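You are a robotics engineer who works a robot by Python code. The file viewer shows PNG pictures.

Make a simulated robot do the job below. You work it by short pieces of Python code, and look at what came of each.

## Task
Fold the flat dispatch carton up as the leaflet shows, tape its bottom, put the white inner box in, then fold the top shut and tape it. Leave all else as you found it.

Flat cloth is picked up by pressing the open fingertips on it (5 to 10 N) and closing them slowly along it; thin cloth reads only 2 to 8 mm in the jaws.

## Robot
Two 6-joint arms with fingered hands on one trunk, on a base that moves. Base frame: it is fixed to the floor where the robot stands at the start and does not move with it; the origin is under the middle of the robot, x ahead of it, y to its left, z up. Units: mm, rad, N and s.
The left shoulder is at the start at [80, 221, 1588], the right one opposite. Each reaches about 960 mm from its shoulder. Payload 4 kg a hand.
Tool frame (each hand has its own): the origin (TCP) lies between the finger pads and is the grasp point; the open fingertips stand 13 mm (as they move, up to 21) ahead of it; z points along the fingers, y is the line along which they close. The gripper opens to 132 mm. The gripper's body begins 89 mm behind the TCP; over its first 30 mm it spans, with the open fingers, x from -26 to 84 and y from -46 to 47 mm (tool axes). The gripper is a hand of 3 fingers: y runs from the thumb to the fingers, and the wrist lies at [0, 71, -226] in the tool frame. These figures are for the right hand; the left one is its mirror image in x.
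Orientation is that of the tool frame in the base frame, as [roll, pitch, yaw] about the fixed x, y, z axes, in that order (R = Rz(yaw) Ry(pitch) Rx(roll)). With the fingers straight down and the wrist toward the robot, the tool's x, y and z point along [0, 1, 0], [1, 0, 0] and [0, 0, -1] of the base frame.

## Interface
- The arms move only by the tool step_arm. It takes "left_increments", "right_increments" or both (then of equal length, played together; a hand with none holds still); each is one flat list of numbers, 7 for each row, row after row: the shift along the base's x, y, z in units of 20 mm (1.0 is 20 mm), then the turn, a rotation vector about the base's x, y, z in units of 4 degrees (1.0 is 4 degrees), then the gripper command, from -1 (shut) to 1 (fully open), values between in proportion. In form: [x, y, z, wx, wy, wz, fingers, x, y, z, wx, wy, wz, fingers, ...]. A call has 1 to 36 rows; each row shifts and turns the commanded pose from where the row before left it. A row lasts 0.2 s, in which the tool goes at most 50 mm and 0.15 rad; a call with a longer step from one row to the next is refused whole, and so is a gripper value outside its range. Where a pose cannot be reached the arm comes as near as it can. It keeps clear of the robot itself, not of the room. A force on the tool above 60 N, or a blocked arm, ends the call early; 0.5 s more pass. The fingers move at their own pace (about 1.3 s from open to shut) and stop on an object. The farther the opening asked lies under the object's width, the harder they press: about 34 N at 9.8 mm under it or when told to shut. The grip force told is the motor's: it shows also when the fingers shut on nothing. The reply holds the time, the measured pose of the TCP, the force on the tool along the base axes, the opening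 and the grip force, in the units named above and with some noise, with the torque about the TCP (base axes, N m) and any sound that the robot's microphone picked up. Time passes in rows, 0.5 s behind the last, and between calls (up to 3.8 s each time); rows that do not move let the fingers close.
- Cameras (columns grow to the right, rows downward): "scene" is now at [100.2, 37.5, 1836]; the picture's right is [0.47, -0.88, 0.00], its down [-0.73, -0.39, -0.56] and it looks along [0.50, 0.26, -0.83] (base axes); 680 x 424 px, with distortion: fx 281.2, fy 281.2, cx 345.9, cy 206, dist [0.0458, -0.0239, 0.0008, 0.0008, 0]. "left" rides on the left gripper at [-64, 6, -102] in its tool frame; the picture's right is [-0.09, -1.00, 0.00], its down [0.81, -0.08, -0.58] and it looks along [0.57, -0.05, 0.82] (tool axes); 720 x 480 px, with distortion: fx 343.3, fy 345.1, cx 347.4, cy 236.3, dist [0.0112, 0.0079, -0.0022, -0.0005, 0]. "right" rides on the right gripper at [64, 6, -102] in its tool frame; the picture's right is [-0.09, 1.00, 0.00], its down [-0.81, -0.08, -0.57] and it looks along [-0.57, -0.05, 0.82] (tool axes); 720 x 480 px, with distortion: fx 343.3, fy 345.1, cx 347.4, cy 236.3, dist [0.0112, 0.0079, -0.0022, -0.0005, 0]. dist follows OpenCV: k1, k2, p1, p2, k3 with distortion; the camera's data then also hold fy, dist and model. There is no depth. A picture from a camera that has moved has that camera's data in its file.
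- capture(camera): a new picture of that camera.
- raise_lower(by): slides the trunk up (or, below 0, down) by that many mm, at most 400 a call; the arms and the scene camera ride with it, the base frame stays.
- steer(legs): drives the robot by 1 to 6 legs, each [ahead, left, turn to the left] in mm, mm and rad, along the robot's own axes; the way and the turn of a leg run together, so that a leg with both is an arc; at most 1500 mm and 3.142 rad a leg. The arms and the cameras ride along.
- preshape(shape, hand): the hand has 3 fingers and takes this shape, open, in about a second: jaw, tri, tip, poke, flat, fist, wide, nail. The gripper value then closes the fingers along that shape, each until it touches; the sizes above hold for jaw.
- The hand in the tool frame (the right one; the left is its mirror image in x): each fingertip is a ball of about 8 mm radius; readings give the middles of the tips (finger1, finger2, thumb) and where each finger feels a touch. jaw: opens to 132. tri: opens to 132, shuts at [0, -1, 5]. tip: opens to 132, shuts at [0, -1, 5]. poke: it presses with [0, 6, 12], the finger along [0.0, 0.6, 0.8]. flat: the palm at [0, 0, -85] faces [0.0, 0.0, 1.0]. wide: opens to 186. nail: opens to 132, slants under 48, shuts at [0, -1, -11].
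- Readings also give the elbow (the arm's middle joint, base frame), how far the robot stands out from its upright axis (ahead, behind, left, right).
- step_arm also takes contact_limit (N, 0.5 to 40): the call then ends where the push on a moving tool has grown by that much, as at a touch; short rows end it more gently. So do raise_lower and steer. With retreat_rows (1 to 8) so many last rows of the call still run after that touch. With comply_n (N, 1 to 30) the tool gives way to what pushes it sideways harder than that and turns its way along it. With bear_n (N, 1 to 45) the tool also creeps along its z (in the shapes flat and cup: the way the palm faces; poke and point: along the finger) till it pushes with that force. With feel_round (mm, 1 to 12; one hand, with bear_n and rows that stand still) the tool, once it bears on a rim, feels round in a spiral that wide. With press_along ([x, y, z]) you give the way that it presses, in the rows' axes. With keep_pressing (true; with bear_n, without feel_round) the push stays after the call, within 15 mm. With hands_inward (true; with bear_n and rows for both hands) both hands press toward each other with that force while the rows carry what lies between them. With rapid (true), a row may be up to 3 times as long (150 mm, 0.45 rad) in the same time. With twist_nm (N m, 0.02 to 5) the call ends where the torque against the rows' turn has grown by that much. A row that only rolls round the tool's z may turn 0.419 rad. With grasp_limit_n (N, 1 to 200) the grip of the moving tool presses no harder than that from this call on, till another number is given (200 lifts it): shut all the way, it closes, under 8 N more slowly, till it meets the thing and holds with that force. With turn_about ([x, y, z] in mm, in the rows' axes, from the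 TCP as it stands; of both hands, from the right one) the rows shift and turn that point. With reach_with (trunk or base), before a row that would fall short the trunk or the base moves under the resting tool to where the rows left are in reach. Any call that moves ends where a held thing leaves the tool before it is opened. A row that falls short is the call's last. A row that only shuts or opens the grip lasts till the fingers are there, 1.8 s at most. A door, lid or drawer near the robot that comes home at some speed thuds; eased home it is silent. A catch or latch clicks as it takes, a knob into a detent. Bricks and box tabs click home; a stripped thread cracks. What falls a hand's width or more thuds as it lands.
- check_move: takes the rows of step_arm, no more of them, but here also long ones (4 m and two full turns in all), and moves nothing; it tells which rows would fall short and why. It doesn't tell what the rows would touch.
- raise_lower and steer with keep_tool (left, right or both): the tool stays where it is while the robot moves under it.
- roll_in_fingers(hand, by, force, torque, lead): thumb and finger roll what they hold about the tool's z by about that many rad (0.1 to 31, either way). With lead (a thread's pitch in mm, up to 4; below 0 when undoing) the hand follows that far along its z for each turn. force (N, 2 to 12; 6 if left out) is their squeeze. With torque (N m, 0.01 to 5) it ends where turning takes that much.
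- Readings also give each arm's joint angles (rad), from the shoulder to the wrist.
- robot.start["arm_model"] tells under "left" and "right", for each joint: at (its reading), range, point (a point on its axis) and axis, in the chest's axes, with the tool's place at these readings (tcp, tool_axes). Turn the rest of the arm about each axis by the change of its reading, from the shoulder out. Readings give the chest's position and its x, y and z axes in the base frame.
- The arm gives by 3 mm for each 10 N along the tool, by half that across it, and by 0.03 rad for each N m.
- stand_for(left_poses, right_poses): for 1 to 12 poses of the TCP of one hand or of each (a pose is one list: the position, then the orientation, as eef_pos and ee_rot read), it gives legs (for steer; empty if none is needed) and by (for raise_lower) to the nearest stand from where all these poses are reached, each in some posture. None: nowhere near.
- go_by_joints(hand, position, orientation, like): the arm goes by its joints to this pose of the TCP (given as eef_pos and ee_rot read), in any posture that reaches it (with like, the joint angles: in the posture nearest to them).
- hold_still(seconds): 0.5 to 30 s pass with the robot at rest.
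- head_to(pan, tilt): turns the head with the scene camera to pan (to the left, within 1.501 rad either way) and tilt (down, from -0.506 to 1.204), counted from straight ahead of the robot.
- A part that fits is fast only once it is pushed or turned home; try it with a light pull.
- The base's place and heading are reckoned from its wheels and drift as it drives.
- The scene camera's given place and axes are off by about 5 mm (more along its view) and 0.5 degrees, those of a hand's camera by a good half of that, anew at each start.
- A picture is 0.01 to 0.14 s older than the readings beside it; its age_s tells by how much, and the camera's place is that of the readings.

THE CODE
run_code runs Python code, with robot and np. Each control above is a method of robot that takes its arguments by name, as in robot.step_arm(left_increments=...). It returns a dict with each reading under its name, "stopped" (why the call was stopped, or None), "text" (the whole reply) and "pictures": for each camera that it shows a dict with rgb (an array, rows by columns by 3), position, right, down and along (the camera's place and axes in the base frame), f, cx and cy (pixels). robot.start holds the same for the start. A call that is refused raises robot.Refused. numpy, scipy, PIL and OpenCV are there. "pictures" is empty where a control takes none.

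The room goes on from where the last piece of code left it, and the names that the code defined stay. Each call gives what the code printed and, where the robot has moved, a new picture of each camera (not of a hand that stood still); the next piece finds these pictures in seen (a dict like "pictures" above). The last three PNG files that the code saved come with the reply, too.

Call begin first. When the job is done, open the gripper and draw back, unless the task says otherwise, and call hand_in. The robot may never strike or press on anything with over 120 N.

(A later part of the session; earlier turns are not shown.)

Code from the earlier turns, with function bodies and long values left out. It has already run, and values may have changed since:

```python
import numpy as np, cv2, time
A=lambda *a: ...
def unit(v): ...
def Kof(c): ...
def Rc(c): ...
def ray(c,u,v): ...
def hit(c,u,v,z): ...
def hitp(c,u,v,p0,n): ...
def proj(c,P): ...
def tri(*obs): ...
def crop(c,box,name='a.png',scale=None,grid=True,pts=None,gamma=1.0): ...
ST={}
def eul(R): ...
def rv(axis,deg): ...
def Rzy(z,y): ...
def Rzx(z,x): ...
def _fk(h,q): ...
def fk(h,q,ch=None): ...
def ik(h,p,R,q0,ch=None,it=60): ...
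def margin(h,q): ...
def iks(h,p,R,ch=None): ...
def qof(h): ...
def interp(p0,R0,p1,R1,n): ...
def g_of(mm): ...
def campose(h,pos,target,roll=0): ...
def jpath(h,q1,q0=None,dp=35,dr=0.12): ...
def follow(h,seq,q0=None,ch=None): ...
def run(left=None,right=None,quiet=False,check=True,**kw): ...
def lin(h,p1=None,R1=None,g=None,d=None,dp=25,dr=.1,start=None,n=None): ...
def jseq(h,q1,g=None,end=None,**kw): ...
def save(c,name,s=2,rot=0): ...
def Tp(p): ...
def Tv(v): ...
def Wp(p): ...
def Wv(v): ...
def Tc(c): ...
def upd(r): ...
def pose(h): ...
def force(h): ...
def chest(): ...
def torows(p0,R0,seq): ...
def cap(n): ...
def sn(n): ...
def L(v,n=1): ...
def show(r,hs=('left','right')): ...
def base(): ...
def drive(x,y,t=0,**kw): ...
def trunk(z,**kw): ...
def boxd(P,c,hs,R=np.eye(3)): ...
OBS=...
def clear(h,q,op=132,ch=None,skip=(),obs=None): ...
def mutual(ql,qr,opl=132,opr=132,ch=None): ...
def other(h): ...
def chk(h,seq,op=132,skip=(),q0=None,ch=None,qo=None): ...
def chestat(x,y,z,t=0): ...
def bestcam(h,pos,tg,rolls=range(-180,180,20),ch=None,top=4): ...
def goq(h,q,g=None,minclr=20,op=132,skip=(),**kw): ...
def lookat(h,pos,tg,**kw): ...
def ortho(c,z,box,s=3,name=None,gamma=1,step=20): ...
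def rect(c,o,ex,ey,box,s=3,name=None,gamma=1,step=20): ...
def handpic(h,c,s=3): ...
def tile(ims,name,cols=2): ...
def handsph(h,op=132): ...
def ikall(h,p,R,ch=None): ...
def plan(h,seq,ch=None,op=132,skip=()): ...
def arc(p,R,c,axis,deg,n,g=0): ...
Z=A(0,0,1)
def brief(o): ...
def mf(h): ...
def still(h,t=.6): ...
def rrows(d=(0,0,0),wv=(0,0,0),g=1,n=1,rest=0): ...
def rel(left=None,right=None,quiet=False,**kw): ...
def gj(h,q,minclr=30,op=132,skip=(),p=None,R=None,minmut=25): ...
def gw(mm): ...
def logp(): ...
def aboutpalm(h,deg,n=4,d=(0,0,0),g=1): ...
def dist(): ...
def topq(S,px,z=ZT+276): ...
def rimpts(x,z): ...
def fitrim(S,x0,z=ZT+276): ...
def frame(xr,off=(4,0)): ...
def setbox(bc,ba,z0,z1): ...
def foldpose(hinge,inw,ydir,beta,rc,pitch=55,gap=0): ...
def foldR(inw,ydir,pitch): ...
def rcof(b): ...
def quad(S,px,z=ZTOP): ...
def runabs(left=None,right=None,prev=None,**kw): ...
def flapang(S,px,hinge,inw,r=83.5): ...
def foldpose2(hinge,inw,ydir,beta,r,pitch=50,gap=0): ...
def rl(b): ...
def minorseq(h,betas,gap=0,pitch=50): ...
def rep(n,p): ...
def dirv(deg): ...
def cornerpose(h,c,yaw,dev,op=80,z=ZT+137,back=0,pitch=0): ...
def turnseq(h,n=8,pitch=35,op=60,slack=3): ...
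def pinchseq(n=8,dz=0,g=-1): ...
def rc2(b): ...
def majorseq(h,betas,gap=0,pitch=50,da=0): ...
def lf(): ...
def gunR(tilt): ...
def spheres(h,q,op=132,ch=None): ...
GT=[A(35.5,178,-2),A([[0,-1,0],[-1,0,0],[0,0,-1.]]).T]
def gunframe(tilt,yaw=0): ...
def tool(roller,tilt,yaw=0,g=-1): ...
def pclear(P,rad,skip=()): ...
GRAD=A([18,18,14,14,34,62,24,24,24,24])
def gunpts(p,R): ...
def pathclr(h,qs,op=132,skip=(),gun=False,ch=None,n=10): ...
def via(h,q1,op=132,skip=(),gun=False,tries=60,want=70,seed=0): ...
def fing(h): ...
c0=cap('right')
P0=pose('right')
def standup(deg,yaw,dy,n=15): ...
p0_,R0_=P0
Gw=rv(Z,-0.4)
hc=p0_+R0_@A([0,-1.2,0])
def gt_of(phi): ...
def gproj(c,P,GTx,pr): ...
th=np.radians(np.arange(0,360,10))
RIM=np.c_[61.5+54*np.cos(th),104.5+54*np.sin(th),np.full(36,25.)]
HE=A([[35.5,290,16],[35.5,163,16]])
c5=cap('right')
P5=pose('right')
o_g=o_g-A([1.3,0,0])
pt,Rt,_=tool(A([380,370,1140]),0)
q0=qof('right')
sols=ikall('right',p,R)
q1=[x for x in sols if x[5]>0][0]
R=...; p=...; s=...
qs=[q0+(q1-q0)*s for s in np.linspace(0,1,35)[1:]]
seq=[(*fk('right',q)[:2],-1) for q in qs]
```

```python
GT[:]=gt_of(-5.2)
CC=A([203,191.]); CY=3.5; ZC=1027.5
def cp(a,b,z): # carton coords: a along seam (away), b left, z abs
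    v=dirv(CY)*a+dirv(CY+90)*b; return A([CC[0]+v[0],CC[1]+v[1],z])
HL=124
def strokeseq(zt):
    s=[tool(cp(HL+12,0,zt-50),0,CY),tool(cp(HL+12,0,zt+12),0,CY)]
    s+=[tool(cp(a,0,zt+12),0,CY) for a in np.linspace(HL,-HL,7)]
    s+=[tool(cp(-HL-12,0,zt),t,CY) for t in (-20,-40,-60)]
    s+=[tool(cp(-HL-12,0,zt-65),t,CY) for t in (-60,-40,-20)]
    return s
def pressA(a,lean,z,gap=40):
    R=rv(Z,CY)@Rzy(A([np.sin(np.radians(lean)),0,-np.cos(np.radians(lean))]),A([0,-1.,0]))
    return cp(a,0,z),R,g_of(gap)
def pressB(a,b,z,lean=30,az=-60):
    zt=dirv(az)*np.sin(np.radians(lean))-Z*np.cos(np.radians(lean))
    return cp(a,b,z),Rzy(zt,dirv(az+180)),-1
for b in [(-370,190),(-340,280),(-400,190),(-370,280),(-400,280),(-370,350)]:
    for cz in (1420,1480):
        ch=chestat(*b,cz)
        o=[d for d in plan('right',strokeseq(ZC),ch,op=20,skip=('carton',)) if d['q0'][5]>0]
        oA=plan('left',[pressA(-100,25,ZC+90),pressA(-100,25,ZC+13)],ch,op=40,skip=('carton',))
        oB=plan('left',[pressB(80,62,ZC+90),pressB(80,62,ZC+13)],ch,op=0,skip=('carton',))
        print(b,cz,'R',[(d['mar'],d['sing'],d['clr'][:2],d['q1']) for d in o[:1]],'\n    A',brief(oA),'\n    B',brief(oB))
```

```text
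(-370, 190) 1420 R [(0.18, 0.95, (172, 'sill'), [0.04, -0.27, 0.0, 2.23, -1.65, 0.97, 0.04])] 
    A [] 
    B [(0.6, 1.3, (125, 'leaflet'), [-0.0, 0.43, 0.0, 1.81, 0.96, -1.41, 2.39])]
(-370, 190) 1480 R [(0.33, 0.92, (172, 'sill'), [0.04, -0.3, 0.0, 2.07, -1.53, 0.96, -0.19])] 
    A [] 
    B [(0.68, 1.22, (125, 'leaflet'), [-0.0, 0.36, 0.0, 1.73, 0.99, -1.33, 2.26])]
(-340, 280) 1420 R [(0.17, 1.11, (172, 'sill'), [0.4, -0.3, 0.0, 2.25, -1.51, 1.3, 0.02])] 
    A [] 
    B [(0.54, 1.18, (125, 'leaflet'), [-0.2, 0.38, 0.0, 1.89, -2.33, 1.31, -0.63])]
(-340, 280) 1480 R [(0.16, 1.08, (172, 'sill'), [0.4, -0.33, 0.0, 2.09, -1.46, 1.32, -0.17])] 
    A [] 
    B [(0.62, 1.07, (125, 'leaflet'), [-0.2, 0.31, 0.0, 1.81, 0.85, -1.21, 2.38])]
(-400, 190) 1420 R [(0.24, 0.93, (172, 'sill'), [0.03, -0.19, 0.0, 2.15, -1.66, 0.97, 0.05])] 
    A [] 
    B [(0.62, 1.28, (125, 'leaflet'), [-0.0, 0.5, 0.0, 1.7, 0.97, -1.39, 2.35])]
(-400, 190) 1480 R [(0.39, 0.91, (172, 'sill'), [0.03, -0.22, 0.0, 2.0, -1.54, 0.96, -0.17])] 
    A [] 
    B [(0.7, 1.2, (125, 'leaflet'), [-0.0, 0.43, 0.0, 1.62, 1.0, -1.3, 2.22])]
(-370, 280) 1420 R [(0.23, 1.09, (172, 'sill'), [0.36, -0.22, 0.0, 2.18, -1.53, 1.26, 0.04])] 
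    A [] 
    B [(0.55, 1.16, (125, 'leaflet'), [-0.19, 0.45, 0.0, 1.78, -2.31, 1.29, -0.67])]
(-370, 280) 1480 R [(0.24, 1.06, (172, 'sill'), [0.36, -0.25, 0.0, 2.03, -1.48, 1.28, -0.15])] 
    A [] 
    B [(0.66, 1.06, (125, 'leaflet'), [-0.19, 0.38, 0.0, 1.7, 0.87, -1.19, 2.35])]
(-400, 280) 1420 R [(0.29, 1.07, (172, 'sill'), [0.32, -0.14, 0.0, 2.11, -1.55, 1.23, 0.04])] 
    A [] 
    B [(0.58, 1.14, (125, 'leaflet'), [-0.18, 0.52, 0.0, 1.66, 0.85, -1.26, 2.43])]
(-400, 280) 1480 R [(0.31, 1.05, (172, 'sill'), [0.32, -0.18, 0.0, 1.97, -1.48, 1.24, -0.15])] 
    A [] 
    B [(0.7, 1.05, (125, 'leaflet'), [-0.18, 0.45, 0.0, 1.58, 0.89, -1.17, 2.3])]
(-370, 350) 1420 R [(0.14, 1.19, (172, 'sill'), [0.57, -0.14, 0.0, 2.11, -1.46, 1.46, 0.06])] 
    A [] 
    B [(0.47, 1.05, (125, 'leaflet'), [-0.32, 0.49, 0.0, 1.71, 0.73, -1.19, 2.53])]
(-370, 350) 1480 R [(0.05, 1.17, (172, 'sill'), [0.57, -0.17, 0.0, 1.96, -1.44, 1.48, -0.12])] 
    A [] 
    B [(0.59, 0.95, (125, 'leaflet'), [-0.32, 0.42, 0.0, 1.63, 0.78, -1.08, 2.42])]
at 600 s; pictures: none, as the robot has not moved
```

```python
ch=chestat(-400,220,1480)
def qright(a,ch):
    p,R,_=tool(cp(a,0,ZC+12),0,CY); return [q for q in ikall('right',p,R,ch) if q[5]>0][0]
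qr=[qright(a,ch) for a in (30,0,-30)]
for az in (0,-30,-60,-90):
  for lean in (0,20,40):
    if lean==0 and az!=0: continue
    for ya in (-90,90,0,180,135):
        zt=dirv(az)*np.sin(np.radians(lean))-Z*np.cos(np.radians(lean))
        R=rv(Z,CY)@Rzy(zt,dirv(ya)); p=cp(-100,0,ZC+13)
        ss=[q for q in ikall('left',p,R,ch) if margin('left',q)>.15]
        if ss:
            q=max(ss,key=lambda q:margin('left',q))
            print(az,lean,ya,np.round(q,2),round(margin('left',q),2),clear('left',q,40,ch,('carton',))[:2],[mutual(q,x,40,20,ch)[0] for x in qr])
```

```text
0 0 90 [-0.42  0.28  0.    1.8   0.61 -1.69  2.25] 0.32 (188, 'table') [44, 21, 3]
0 0 180 [-0.64  0.24  0.    1.87 -0.43 -1.54 -2.56] 0.45 (188, 'table') [82, 58, 35]
0 20 90 [-0.51  0.11  0.    2.    0.42 -1.45  2.1 ] 0.56 (185, 'table') [86, 59, 34]
0 20 180 [-0.76  0.07  0.    1.97 -0.73 -1.26 -2.39] 0.59 (179, 'table') [91, 92, 68]
0 40 90 [-0.62 -0.07  0.    2.08  0.22 -1.09  1.98] 0.48 (182, 'table') [117, 100, 74]
0 40 180 [-0.87 -0.07  0.    1.94 -1.17 -1.04 -2.04] 0.63 (172, 'table') [63, 69, 79]
-30 20 90 [-0.41  0.08  0.    2.    0.65 -1.41  2.02] 0.57 (181, 'table') [87, 63, 43]
-30 20 180 [-0.67  0.02  0.    2.03 -0.56 -1.2  -2.34] 0.53 (178, 'table') [121, 95, 69]
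-30 40 -90 [-0.74  0.07  0.    1.98 -0.73 -1.81 -0.92] 0.2 (182, 'table') [97, 101, 103]
-30 40 90 [-0.39 -0.11  0.    2.06  0.79 -1.11  1.62] 0.5 (175, 'table') [128, 103, 79]
-30 40 180 [-0.73 -0.16  0.    2.05 -0.9  -0.89 -1.86] 0.51 (171, 'table') [122, 117, 102]
-30 40 135 [-0.52 -0.21  0.    2.08  0.32 -0.52  2.61] 0.39 (170, 'table') [137, 116, 99]
-60 20 90 [-0.31  0.11  0.    1.93  0.85 -1.46  2.01] 0.55 (178, 'table') [84, 63, 39]
-60 20 180 [-0.57  0.04  0.    2.04 -0.32 -1.23 -2.4 ] 0.52 (181, 'table') [113, 88, 65]
-60 40 -90 [-0.53  0.09  0.    2.01 -0.32 -1.81 -1.08] 0.2 (175, 'table') [148, 126, 106]
-60 40 90 [-0.21 -0.03  0.    1.93 -1.95  1.31 -1.56] 0.64 (171, 'table') [118, 96, 76]
-60 40 180 [-0.5  -0.14  0.    2.09 -0.27 -0.84 -2.16] 0.47 (175, 'table') [138, 123, 105]
-60 40 135 [-0.34 -0.16  0.    2.04 -2.41  0.66 -0.48] 0.45 (170, 'table') [126, 106, 90]
-90 20 90 [-0.26  0.18  0.    1.83 -2.18  1.53 -1.03] 0.48 (179, 'table') [73, 51, 27]
-90 20 180 [-0.48  0.11  0.    1.99 -0.11 -1.34 -2.49] 0.52 (185, 'table') [98, 76, 56]
-90 20 135 [-0.36  0.08  0.    1.97 -2.67  1.21 -0.2 ] 0.19 (179, 'table') [97, 72, 51]
-90 40 90 [-0.14  0.1   0.    1.75  1.35 -1.43  1.88] 0.58 (172, 'table') [106, 86, 70]
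-90 40 180 [-0.32 -0.    0.    2.01  0.25 -1.09 -2.5 ] 0.5 (182, 'table') [125, 104, 85]
-90 40 135 [-0.22 -0.02  0.    1.94 -2.31  0.98 -0.26] 0.55 (173, 'table') [120, 100, 79]
at 600 s; pictures: none, as the robot has not moved
```

```python
def pressP(a,b,z,lean=35,az=-20,ya=None,g=-1):
    zt=dirv(az)*np.sin(np.radians(lean))-Z*np.cos(np.radians(lean))
    R=rv(Z,CY)@Rzy(zt,dirv(az+180 if ya is None else ya))
    # position so that the middle of the two finger tip balls is at (a,b), ball bottom at z
    return cp(a,b,z+8)-R@A([0,8,5.]),R,g
for y in np.linspace(426,220,4): print(clear('left',qof('left'),132,chestat(-400,y,1561)))
drive(-400,220)
print(base(),pose('right')[0])
ch=chestat(*base()[0],1480)
for az,lean in((-20,35),(-10,35),(-10,45),(0,35),(-20,45)):
    print(az,lean,[(d['mar'],d['q0'],d['q1']) for d in plan('left',[pressP(-100,0,ZC+z,lean,az) for z in (120,60,0)],ch,op=0,skip=('carton',))[:2]])
for az,lean,ya in((-45,35,155),(-45,35,180),(-60,35,180)):
    print(az,lean,ya,[(d['mar'],d['q0'],d['clr']) for d in plan('left',[pressP(80,62,ZC+z,lean,az,ya) for z in (60,0)],ch,op=0,skip=('carton',))[:2]])
```

```text
(208, 'leaflet', 4)
(208, 'leaflet', 4)
(208, 'leaflet', 4)
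(208, 'leaflet', 4)
base (array([-398.328,  218.583]), -0.0030000000000000027) None
(array([-398.328,  218.583]), -0.0030000000000000027) [ 271.539  170.027 1320.7  ]
-20 35 [(0.19, [-0.69, 0.01, 0.0, 2.31, -0.44, -1.07, -2.81], [-0.69, -0.14, 0.0, 2.07, -0.6, -0.74, -2.57]), (0.17, [-0.69, 0.01, 0.0, 2.31, 2.7, 1.07, 0.33], [-0.69, -0.14, 0.0, 2.07, 2.55, 0.74, 0.58])]
-10 35 [(0.31, [-0.77, 0.05, 0.0, 2.26, -0.7, -1.17, -2.62], [-0.77, -0.1, 0.0, 2.03, -0.86, -0.9, -2.32]), (0.31, [-0.77, 0.05, 0.0, 2.26, 2.44, 1.17, 0.52], [-0.77, -0.1, 0.0, 2.03, 2.28, 0.9, 0.82])]
-10 45 [(0.31, [-0.82, -0.06, 0.0, 2.26, -0.9, -0.97, -2.46], [-0.82, -0.17, 0.0, 1.99, -1.17, -0.78, -2.04]), (0.31, [-0.82, -0.06, 0.0, 2.26, 2.24, 0.97, 0.69], [-0.82, -0.17, 0.0, 1.99, 1.98, 0.78, 1.1])]
0 35 [(0.37, [-0.84, 0.1, 0.0, 2.19, -0.91, -1.29, -2.48], [-0.84, -0.04, 0.0, 1.97, -1.03, -1.08, -2.16]), (0.37, [-0.84, 0.1, 0.0, 2.19, 2.23, 1.29, 0.66], [-0.84, -0.04, 0.0, 1.97, 2.11, 1.08, 0.98])]
-20 45 [(0.26, [-0.72, -0.11, 0.0, 2.31, -0.6, -0.82, -2.66], [-0.72, -0.22, 0.0, 2.04, -0.93, -0.55, -2.25]), (0.26, [-0.72, -0.11, 0.0, 2.31, 2.54, 0.82, 0.48], [-0.72, -0.22, 0.0, 2.04, 2.21, 0.55, 0.9])]
-45 35 155 [(0.07, [-0.18, 0.26, 0.0, 1.79, -2.79, 0.82, -0.08], (168, 'leaflet', 17))]
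-45 35 180 [(0.46, [-0.24, 0.27, 0.0, 1.8, -0.1, -0.91, -2.54], (168, 'leaflet', 17))]
-60 35 180 [(0.38, [-0.18, 0.32, 0.0, 1.75, 0.09, -1.0, -2.61], (153, 'leaflet', 17))]
at 602 s; pictures: scene, right, left
```

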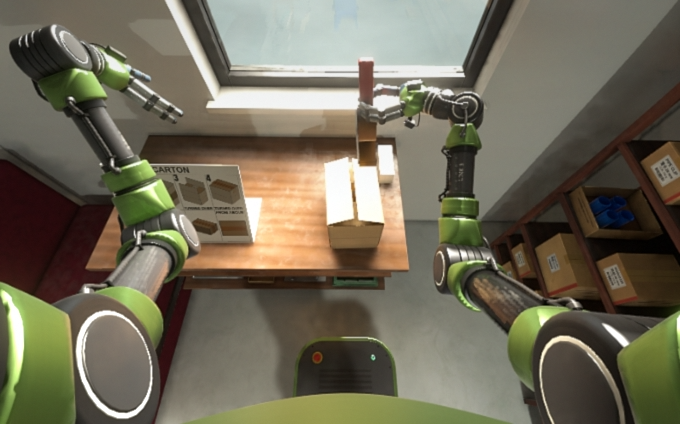

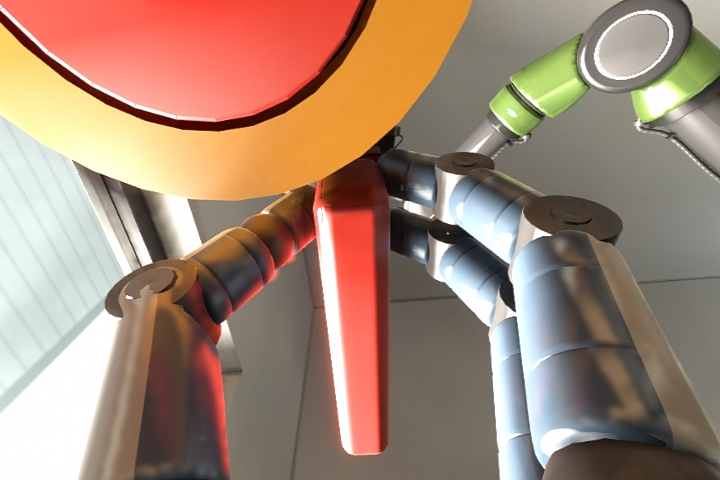

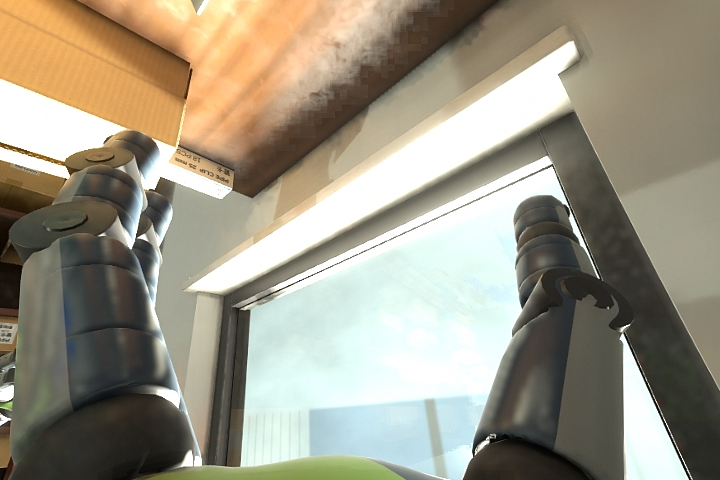

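```python
zt=dirv(-90)*np.sin(np.radians(45))-Z*np.cos(np.radians(45)); Rv=Rzy(zt,dirv(180))
pv=A([245,320,1165.])
ss=ikall('left',pv,Rv); print(ss,[margin('left',q) for q in ss])
qv=[q for q in ss if q[5]<0][0]
print(pathclr('left',[qof('left'),qv]))
goq('left',qv,g=1)
cL1=cap('left'); PR=pose('right')
RO=A([[0,0,-25],[0,0,25],[25.6,11.2,-25],[35.5,290,-16],[61.5,104.5,-25]])
print(gproj(cL1,RO,GT,PR))
save(cL1,'a.png')
```

```text
[array([ 0.094,  0.355,  0.   ,  1.625,  0.687, -1.238, -2.903]), array([ 0.094,  0.355,  0.   ,  1.625, -2.454,  1.238,  0.239])] [0.09909583164070934, 0.407904576348733]
(96, 'carton')
{'err': np.float64(0.0), 'mar': 0.1, 'clr': (96, 'carton', 4), 'mut': (192, 1, 0), 'q': [0.09, 0.36, 0.0, 1.63, 0.69, -1.24, -2.9]}
t 604.9 stopped None
  left [242.4, 321.5, 1165.6] z [0.0, -0.71, -0.71] y [-1.0, -0.0, 0.0] F [-0.6, 0.5, 0.1] T [-0.01, 0.01, 0.01] open 131.7 ff 0.0 q [0.09, 0.34, 0.0, 1.66, 0.68, -1.25, -2.89]
  + right_touch [[11.3, 9.7, 4.0], [-10.5, 9.2, 5.1], [-0.4, -12.5, 2.5]]
[[328.879 220.844]
 [328.136 234.945]
 [361.36  237.616]
 [352.672 701.066]
 [404.935 370.101]]
at 605 s; pictures: scene, left, a.png
```

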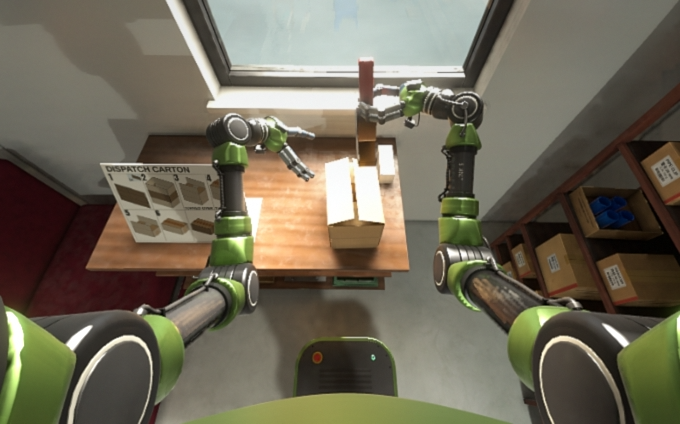

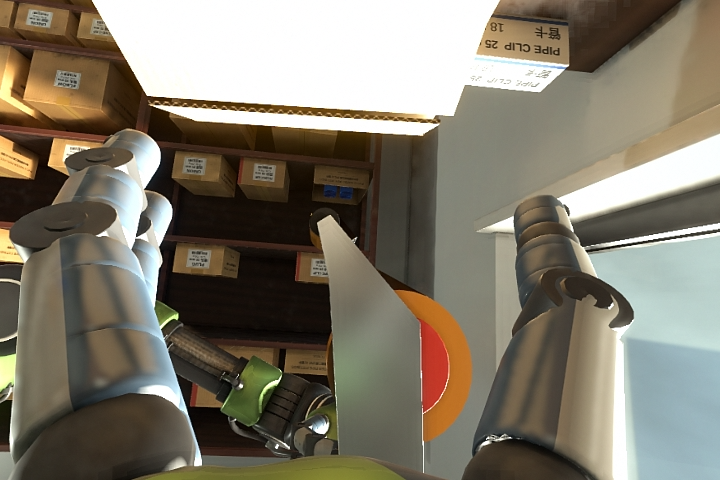

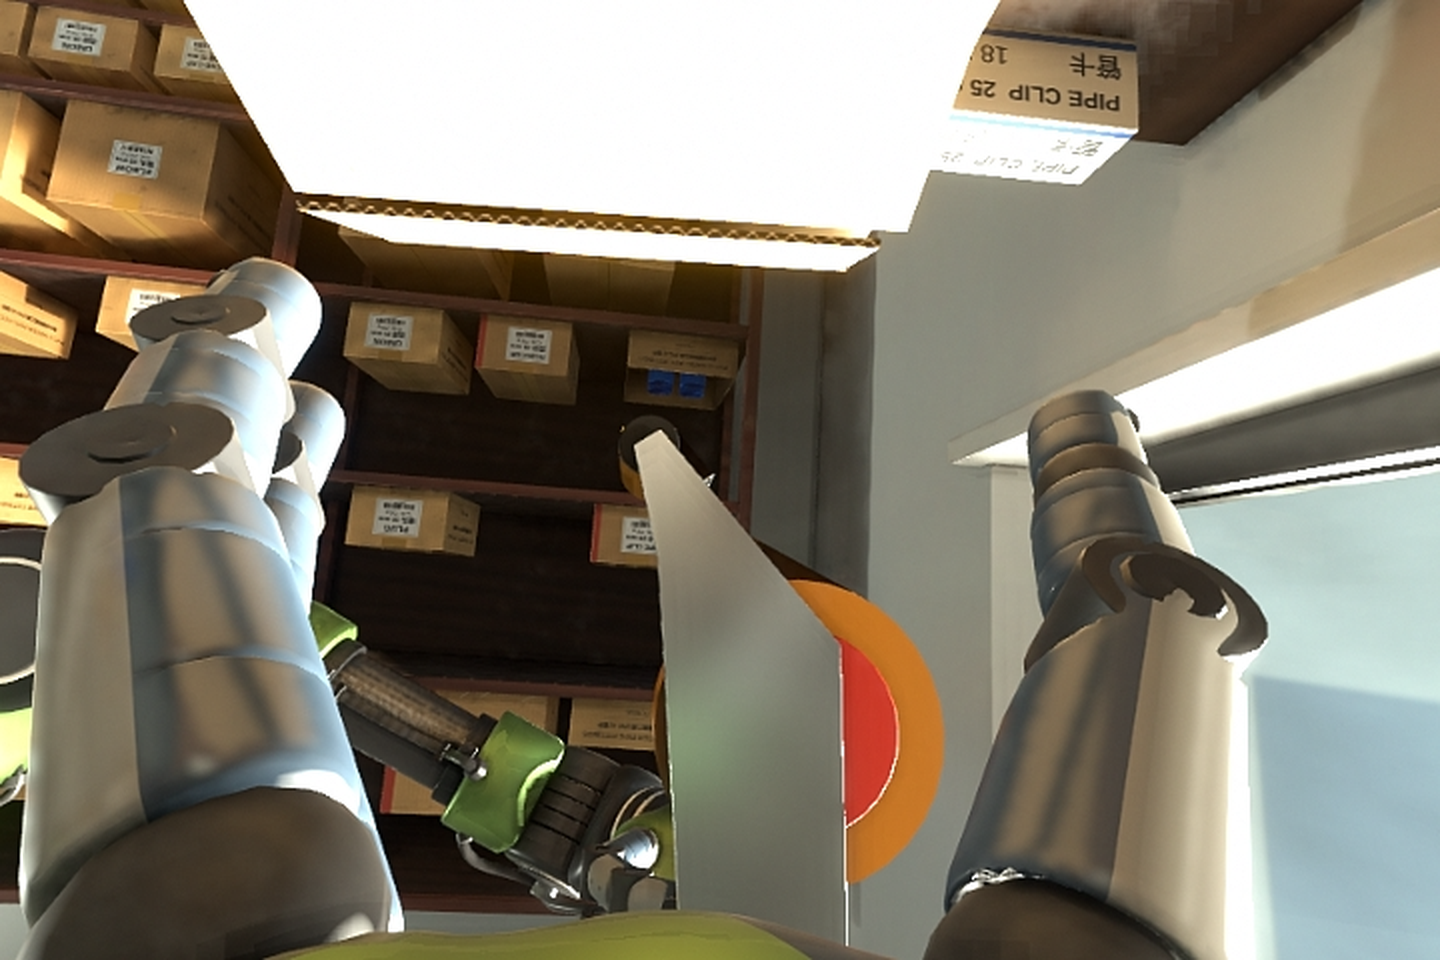

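```python
pv,Rv,_=pressP(-110,70,ZC+110,50,-15)
s=lin('left',pv,Rv,1)
print(chk('left',s,op=132))
run(left=s)
cL2=cap('left'); PR2=pose('right'); cS=cap('scene')
print(gproj(cL2,RO,GT,PR2), gproj(cS,RO,GT,PR2))
save(cL2,'a.png')
crop(cS,(300,40,420,270),'b.png',pts=None)
```

```text
{'err': np.float64(0.2), 'mar': 0.05, 'clr': (33, 'carton', 4), 'mut': (140, 9, 0), 'q': [-0.62, -0.38, 0.0, 2.2, -1.07, -0.48, -2.12]}
t 607.9 stopped None
  left [92.6, 253.8, 1155.2] z [0.75, -0.16, -0.64] y [-0.63, 0.13, -0.77] F [-0.0, -0.4, 0.1] T [-0.01, -0.01, -0.01] open 131.7 ff 0.0 q [-0.62, -0.38, 0.0, 2.2, -1.06, -0.48, -2.13]
  + right_touch [[13.0, 10.9, 3.3], [-11.5, 8.7, 5.0], [-0.3, -11.6, 2.3]]
[[ 460.966  182.294]
 [ 452.409  232.304]
 [ 490.344  170.803]
 [1549.777  453.271]
 [ 649.206  186.124]] [[357.736 160.957]
 [374.497 160.359]
 [357.468 151.852]
 [360.569  61.531]
 [356.849 119.442]]
at 608 s; pictures: scene, left, a.png, b.png
```

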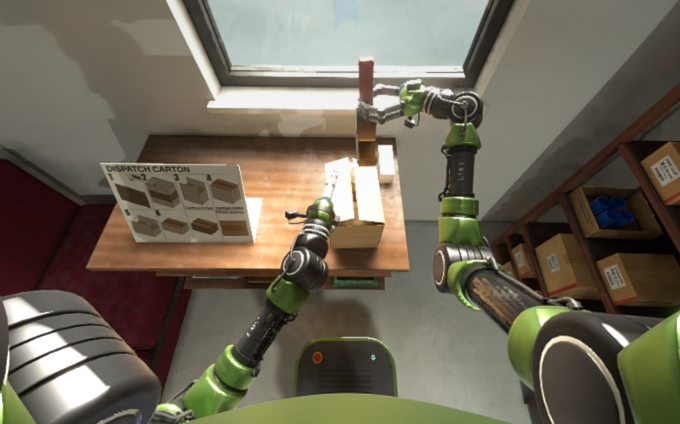

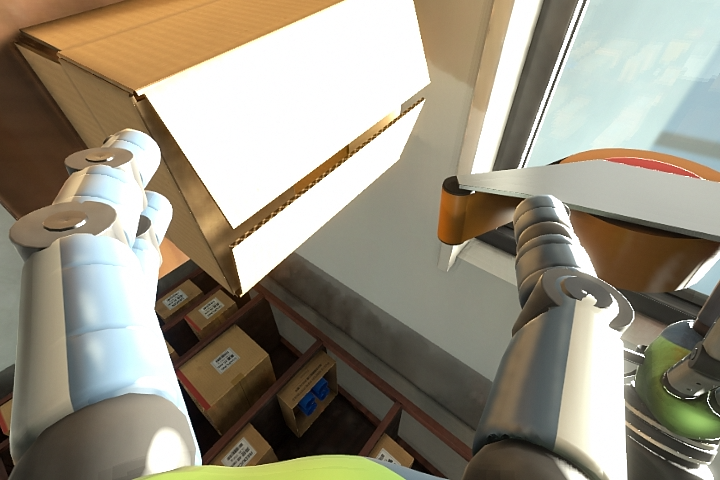

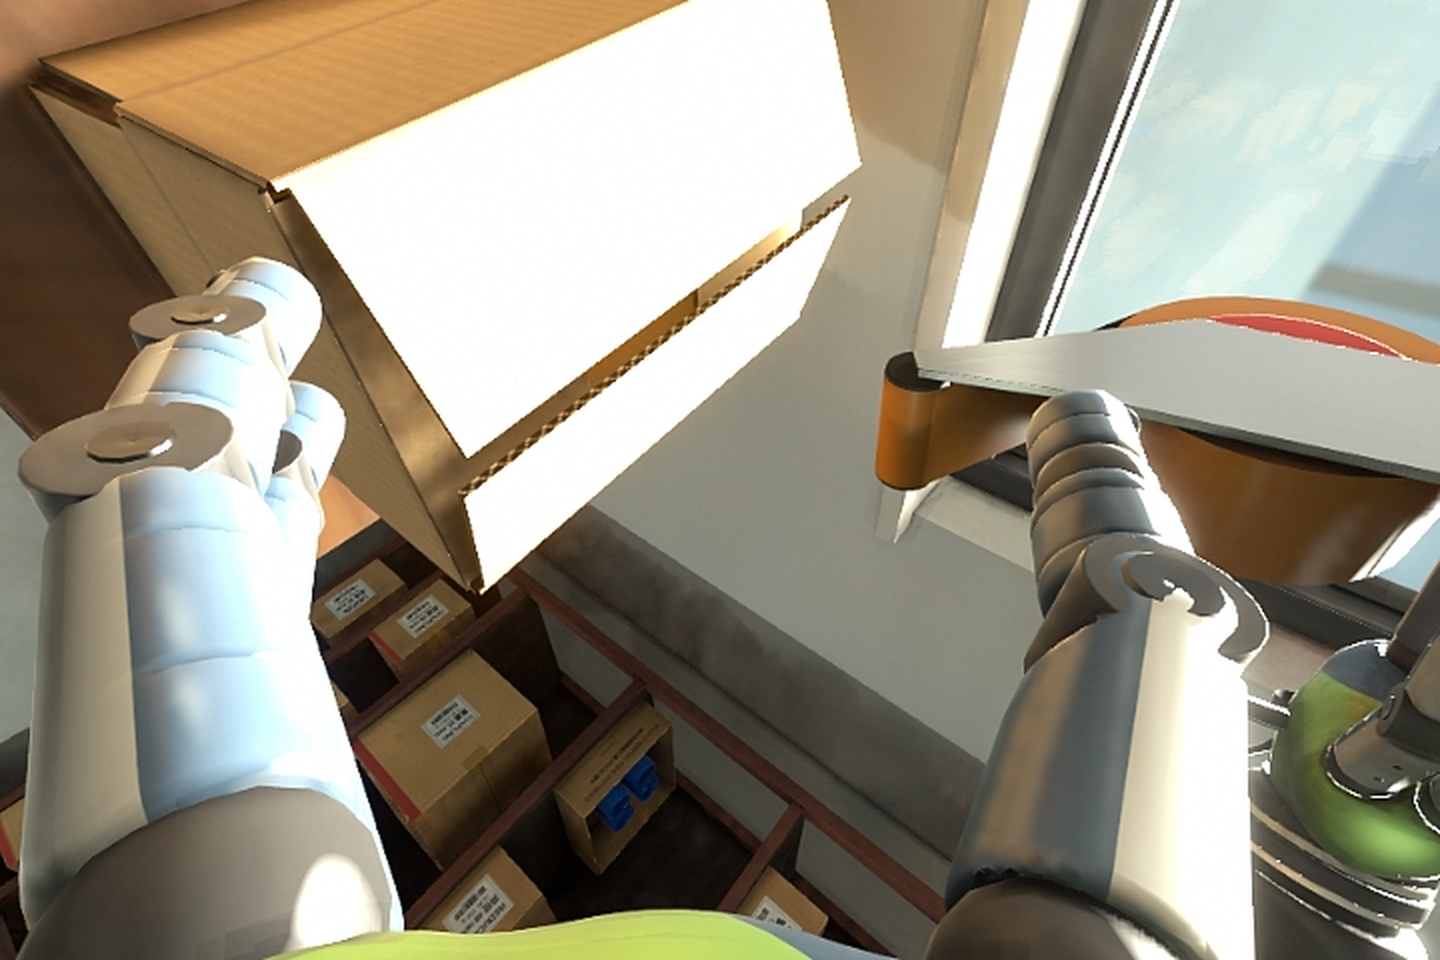

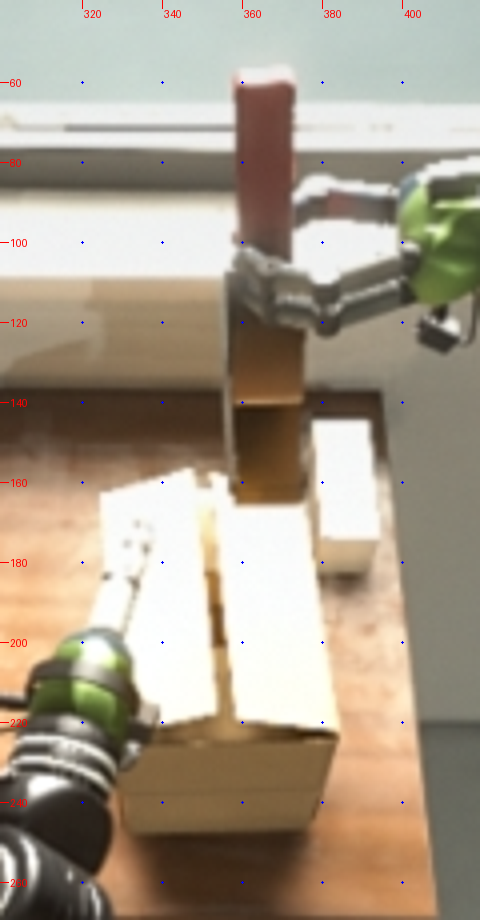

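```python
T_={'rollerL':((325,222.5),(456,186)),'Lfar':((455.5,116),(430.5,81.5)),'Rfar':((440,121),(425,99.5)),'Rnear':((149,104.5),(232,248)),'Rfarhinge':((423.5,135),(400,159.5)),'Rnearhinge':((196,121),(241.5,296))}
for k,(a,b) in T_.items(): print(k,tri((cL1,*a),(cL2,*b)))
p,R=PR2; G=R@GT[1].T; o=p-G@GT[0]; print('model roller',o,o-25*G[:,2],G.round(3))
print('Lnear hinge',hit(cL2,144,95,1027.5),'Rnear hinge',hit(cL2,241.5,296,1027.5),'Rfar hinge',hit(cL2,400,159.5,1027.5), 'wall corner',hit(cL2,133,92,1024))
crop(cL2,(420,160,560,270),'a.png',pts=None,gamma=.7)
```

```text
rollerL (array([ 233.497,  179.069, 1137.441]), [1.5, 1.5])
Lfar (array([ 323.163,  210.617, 1057.832]), [0.9, 0.9])
Rfar (array([ 316.499,  196.69 , 1056.508]), [0.5, 0.5])
Rnear (array([  89.499,  179.085, 1056.07 ]), [1.0, 1.0])
Rfarhinge (array([ 326.157,  116.878, 1027.948]), [0.4, 0.4])
Rnearhinge (array([  93.353,   99.804, 1027.207]), [0.7, 0.7])
model roller [ 237.004  156.351 1138.906] [ 236.813  181.326 1137.809] [[ 1.     0.003  0.008]
 [ 0.007  0.044 -0.999]
 [-0.004  0.999  0.044]]
Lnear hinge [  87.932  269.805 1027.5  ] Rnear hinge [  92.829  101.158 1027.5  ] Rfar hinge [ 327.541  115.81  1027.5  ] wall corner [  84.934  271.384 1024.   ]
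at 608 s; pictures: a.png
```

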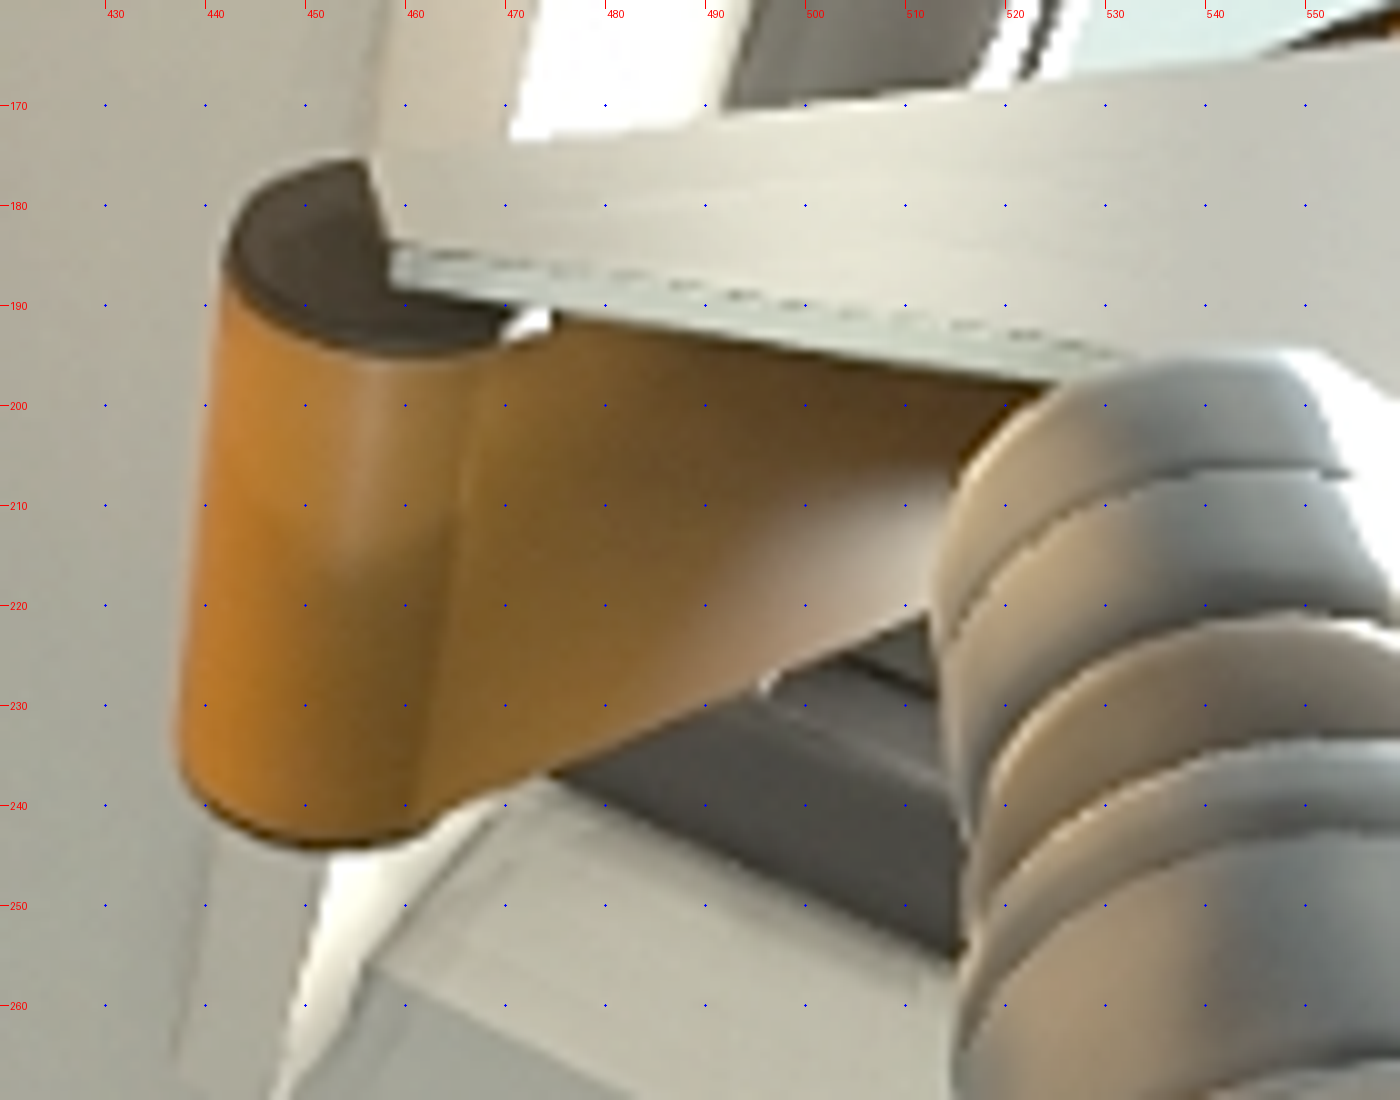

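```python
for x in (232,233.5,235): print(hitp(cL2,451,235,A([x,0,0]),A([1.,0,0])))
print(hitp(cL2,456.5,185.5,A([233.5,0,0]),A([1.,0,0])))
# scene: handle top end centre (365.3,58), roller centre (366.8,161)
print(hitp(cS,365.3,60,A([268,0,0]),A([1.,0,0])),hitp(cS,366.7,161,A([234,0,0]),A([1.,0,0])), o+G@A([35.5,290,-4]))
cR=cap('right'); print(gproj(cR,HE,GT,pose('right')))
```

```text
[ 232.     132.928 1141.185]
[ 233.5    131.476 1140.652]
[ 235.     130.024 1140.118]
[ 233.5    179.713 1136.228]
[ 268.     175.749 1434.655] [ 234.     154.749 1141.06 ] [ 273.416  173.353 1428.322]
[[367.931 462.344]
 [336.27  196.614]]
at 608 s; pictures: none, as the robot has not moved
```

```python
GT[:]=gt_of(-3.0)
p,R=PR2; G=R@GT[1].T; GT[0]=G.T@(p-A([233.5,155.3,1138.4])); print(GT)
CC=A([206,194.3]); CY=4.0
setbox(A([CC[0],CC[1],0]),dirv(CY),838,1060)
trunk(1480,keep_tool='both')
rel(left=rrows(g=-1,n=1,rest=1),grasp_limit_n=200)
pt,Rt,_=tool(cp(HL+12+35,0,1138),0,CY)
s=lin('right',pt,Rt,-1,dp=15)
pt2,_,_=tool(cp(HL+12+35,0,ZC-50),0,CY)
s+=lin('right',pt2,Rt,-1,dp=15,start=(pt,Rt))
print(chk('right',s,op=20))
run(right=s+[s[-1]]*3); fing('right')
```

```text
[array([ 37.849, 182.429,  -0.914]), array([[-0.002, -1.   , -0.001],
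       [-0.998,  0.002, -0.058],
       [ 0.058,  0.001, -0.998]])]
chest [-394.894  216.342 1481.6  ] None
t 615.5 stopped None
  left [92.7, 253.1, 1154.9] z [0.75, -0.16, -0.64] y [-0.63, 0.13, -0.77] F [0.2, -0.1, 0.4] T [-0.01, 0.04, 0.01] open 0.0 ff 34.1 q [-0.62, -0.31, 0.0, 2.39, -0.74, -0.64, -2.52]
  + left_mean force [0.07, 0.11, -0.03]
  + right_mean force [0.04, -0.07, -4.16]
  + right_touch [[12.2, 10.2, 4.4], [-11.1, 9.0, 5.4], [-0.2, -12.9, 3.3]]
{'err': np.float64(49.7), 'mar': 0.14, 'clr': (69, 'carton', 16), 'mut': (190, 13, 27), 'q': [0.02, 1.06, 0.0, 0.18, -1.37, 0.95, -0.43]}
Traceback (most recent call last):
  File "code124", line 12, in <module>
    run(right=s+[s[-1]]*3); fing('right')
    ~~~^^^^^^^^^^^^^^^^^^^
Exception: right unreachable [(17, np.float64(9.6), np.float64(0.019), [0.02, 1.05, 0.0, 0.32, -1.49, 0.95, -0.25]), (18, np.float64(49.7), np.float64(0.121), [0.02, 0.99, 0.0, 0.41, -1.5, 0.93, -0.23]), (19, np.float64(25.8), np.float64(0.046), [0.02, 1.08, 0.0, 0.18, -1.39, 0.96, -0.4])]
at 616 s; pictures: scene, left
```

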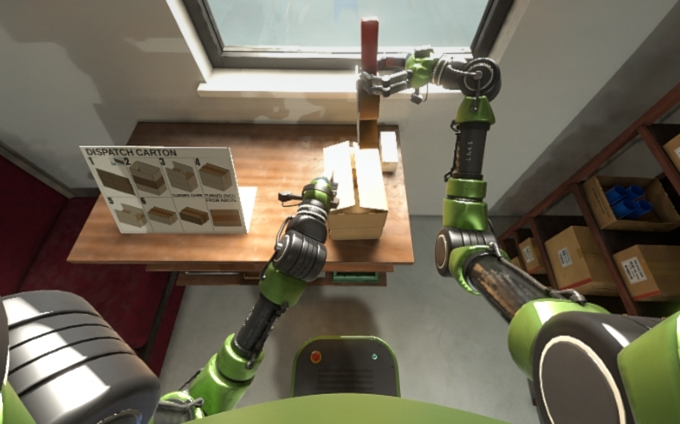

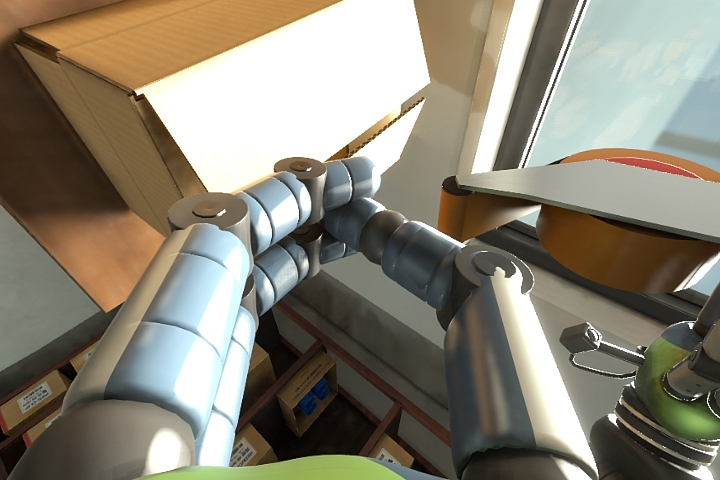

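```python
fing('left')
for cz in (1480,1450,1430):
    ch=chestat(*base()[0],cz)
    p_,R_,_=tool(cp(HL+12+20,0,ZC-50),0,CY)
    print(cz,[np.round(q,2) for q in ikall('right',p_,R_,ch) if q[5]>0])
    print('   ',[(d['mar'],d['sing']) for d in plan('right',strokeseq(ZC),ch,op=20,skip=('carton',)) if d['q0'][5]>0])
    print('   ',[(d['mar'],d['q0'],d['q1']) for d in plan('left',[pressP(-100,0,ZC+z,35,-10) for z in (70,0)],ch,op=0,skip=('carton',)) if d['q0'][5]<0])
print(ST['left_joint_angles'] if 'left_joint_angles' in ST else [k for k in ST])
```

```text
{'finger_force': 34.1, 'fingertips': [[-12.3, -3.7, 1.6], [11.9, -2.6, 0.1], [-0.4, 1.2, -2.2]]}
1480 []
    [(0.43, 0.98)]
    [(0.39, [-0.77, -0.03, 0.0, 2.17, -0.75, -1.05, -2.5], [-0.77, -0.09, 0.0, 2.03, -0.86, -0.9, -2.32])]
1450 [array([ 0.03,  1.  ,  0.  ,  0.37, -1.49,  0.97, -0.25])]
    [(0.36, 0.97)]
    [(0.34, [-0.77, 0.02, 0.0, 2.22, -0.72, -1.12, -2.58], [-0.77, -0.07, 0.0, 2.09, -0.81, -0.96, -2.4])]
1430 [array([ 0.03,  0.94,  0.  ,  0.54, -1.57,  0.97, -0.11])]
    [(0.31, 0.98)]
    [(0.31, [-0.77, 0.05, 0.0, 2.26, -0.7, -1.17, -2.62], [-0.77, -0.05, 0.0, 2.13, -0.78, -1.0, -2.45])]
['stopped', 'text', 'time', 'left_eef_pos', 'left_ee_rot', 'left_wrist_force', 'left_ft_torque', 'left_opening', 'left_finger_force', 'left_shape', 'left_fingertips', 'left_joint angles', 'left_elbow', 'right_eef_pos', 'right_ee_rot', 'right_wrist_force', 'right_ft_torque', 'right_opening', 'right_finger_force', 'right_shape', 'right_fingertips', 'right_joint angles', 'right_elbow', 'trunk travel left (down, up)', 'robot x, y, heading', 'stands out', 'chest position', 'chest axes', 'head pan, tilt', "left joints allow a turn about the tool's z of", "right joints allow a turn about the tool's z of", 'left_mean force', 'right_mean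 force', 'taken', 'right_touch']
at 616 s; pictures: none, as the robot has not moved
```

```python
rel(left=rrows((0,0,-25),g=g_of(8),n=3,rest=2)); fing('left')
trunk(1425,keep_tool='both')
pt,Rt,_=tool(cp(HL+12+22,0,1130),0,CY)
s=lin('right',pt,Rt,-1,dp=15)
pt2,_,_=tool(cp(HL+12+22,0,ZC-50),0,CY)
s+=lin('right',pt2,Rt,-1,dp=15,start=(pt,Rt))
print(chk('right',s,op=20))
run(right=s+[s[-1]]*3); fing('right')
def roller(): 
    p,R=pose('right'); G=R@GT[1].T; o=p-G@GT[0]; d=o[:2]-CC; return A([d@dirv(CY)[:2],d@dirv(CY+90)[:2],o[2]]).round(1)
print(roller())
```

```text
t 616.8 stopped None
  left [92.3, 255.3, 1129.8] z [0.75, -0.15, -0.64] y [-0.63, 0.14, -0.77] F [-0.6, 0.0, 0.2] T [-0.0, -0.01, 0.02] open 7.0 ff 0.0 q [-0.62, -0.34, 0.0, 2.33, -0.83, -0.58, -2.41]
  + left_mean force [-0.16, -0.36, 0.02]
  + right_mean force [0.18, 0.17, -4.42]
  + right_touch [[11.7, 10.6, 4.0], [-11.2, 9.2, 4.0], [-0.1, -12.1, 2.9]]
{'finger_force': 0.0, 'fingertips': [[-12.1, 12.4, 5.2], [12.0, 10.6, 4.1], [0.0, -13.5, 4.0]]}
chest [-395.539  216.903 1424.9  ] None
{'err': np.float64(0.1), 'mar': 0.47, 'clr': (67, 'carton', 16), 'mut': (187, 13, 27), 'q': [0.02, 0.97, 0.0, 0.51, -1.56, 0.96, -0.12]}
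t 623.9 stopped None
  right [401.9, 209.8, 1158.3] z [-0.07, 1.0, -0.06] y [-1.0, -0.07, 0.0] F [0.1, 0.6, -4.6] T [0.02, 0.05, 0.01] open 19.1 ff 34.6 q [0.02, 0.93, 0.0, 0.6, -1.59, 0.96, -0.06]
  + left_mean force [-0.18, -0.21, 0.11]
  + right_mean force [-0.27, -0.08, -4.08]
  + right_touch [[11.8, 10.1, 3.6], [-11.7, 8.3, 4.4], [0.5, -12.5, 3.9]]
{'finger_force': 34.6, 'fingertips': [[12.6, 15.0, 3.5], [-12.4, 13.6, 4.0], [-0.9, -18.1, 3.4]], 'touch': [[11.8, 10.1, 3.6], [-11.7, 8.3, 4.4], [0.5, -12.5, 3.9]]}
[158.2   0.9 976. ]
at 624 s; pictures: scene, right, left
```

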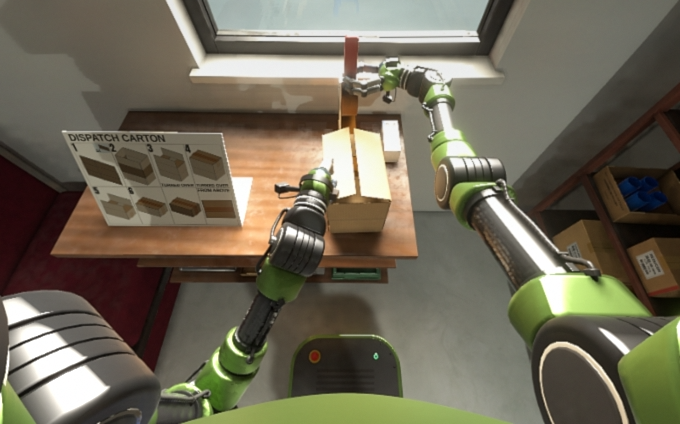

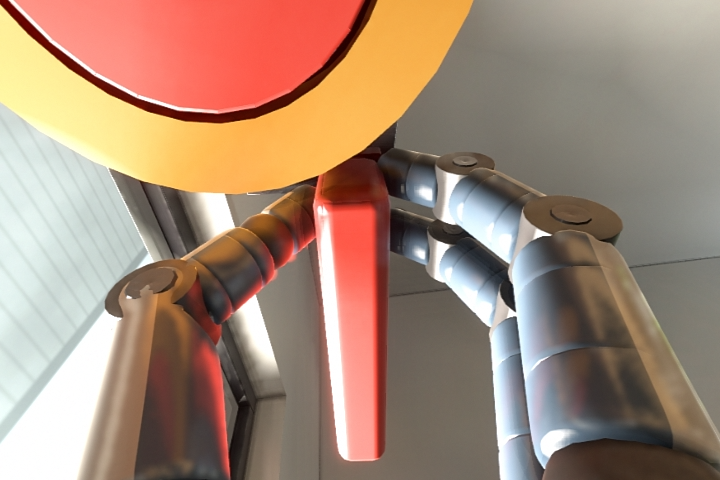

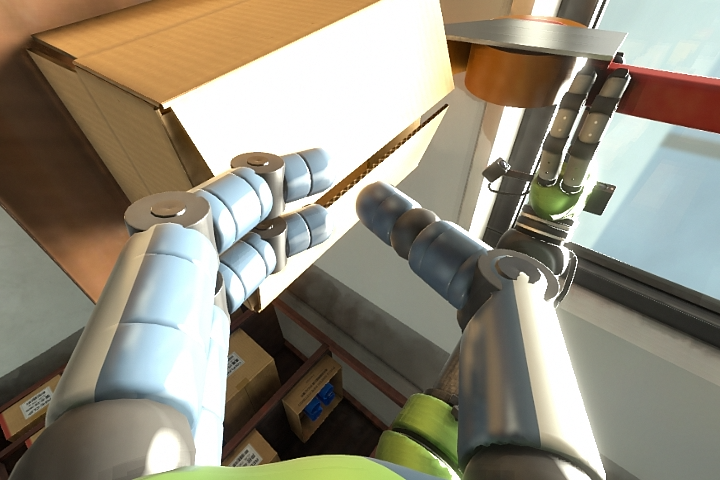

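```python
def pressP(a,b,z,lean=35,az=-10,ya=None,g=None):
    zt=dirv(az)*np.sin(np.radians(lean))-Z*np.cos(np.radians(lean))
    R=rv(Z,CY)@Rzy(zt,dirv(az+180 if ya is None else ya))
    return cp(a,b,z+8)-R@A([0,11.5,4.6]),R,g_of(8) if g is None else g
def tocar(P):
    P=np.atleast_2d(P); d=P[:,:2]-CC; return np.c_[d@dirv(CY)[:2],d@dirv(CY+90)[:2],P[:,2]].round(1)
def tips(h):
    p,R=pose(h); return p+A(ST[h+'_fingertips'])@R.T
s=lin('left',*pressP(-95,0,ZC+70)); s+=lin('left',*pressP(-95,0,ZC+36),start=s[-1][:2],dp=12)
print(chk('left',s,op=8,skip=('carton',)))
run(left=s+[s[-1]]*2); print(tocar(tips('left')))
c=cap('left'); save(c,'a.png')
```

```text
{'err': np.float64(0.0), 'mar': 0.16, 'clr': (224, 'table', 4), 'mut': (106, 19, 30), 'q': [-0.74, 0.02, 0.0, 2.2, -0.7, -1.09, -2.58]}
t 625.8 stopped None
  left [117.4, 185.4, 1081.4] z [0.57, -0.06, -0.82] y [-0.82, 0.08, -0.57] F [0.3, -0.1, 0.5] T [-0.01, -0.01, -0.03] open 7.0 ff 0.0 q [-0.75, 0.01, 0.0, 2.21, -0.72, -1.1, -2.57]
  + left_mean force [0.41, -0.17, -0.29]
  + right_mean force [-0.39, 0.13, -3.93]
  + right_touch [[11.9, 10.0, 3.2], [-10.3, 9.5, 4.7], [-0.4, -11.5, 3.1]]
[[ -94.    10.4 1070. ]
 [ -97.3  -13.5 1072. ]
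 [ -75.9   -5.  1085.9]]
at 626 s; pictures: scene, left, a.png
```

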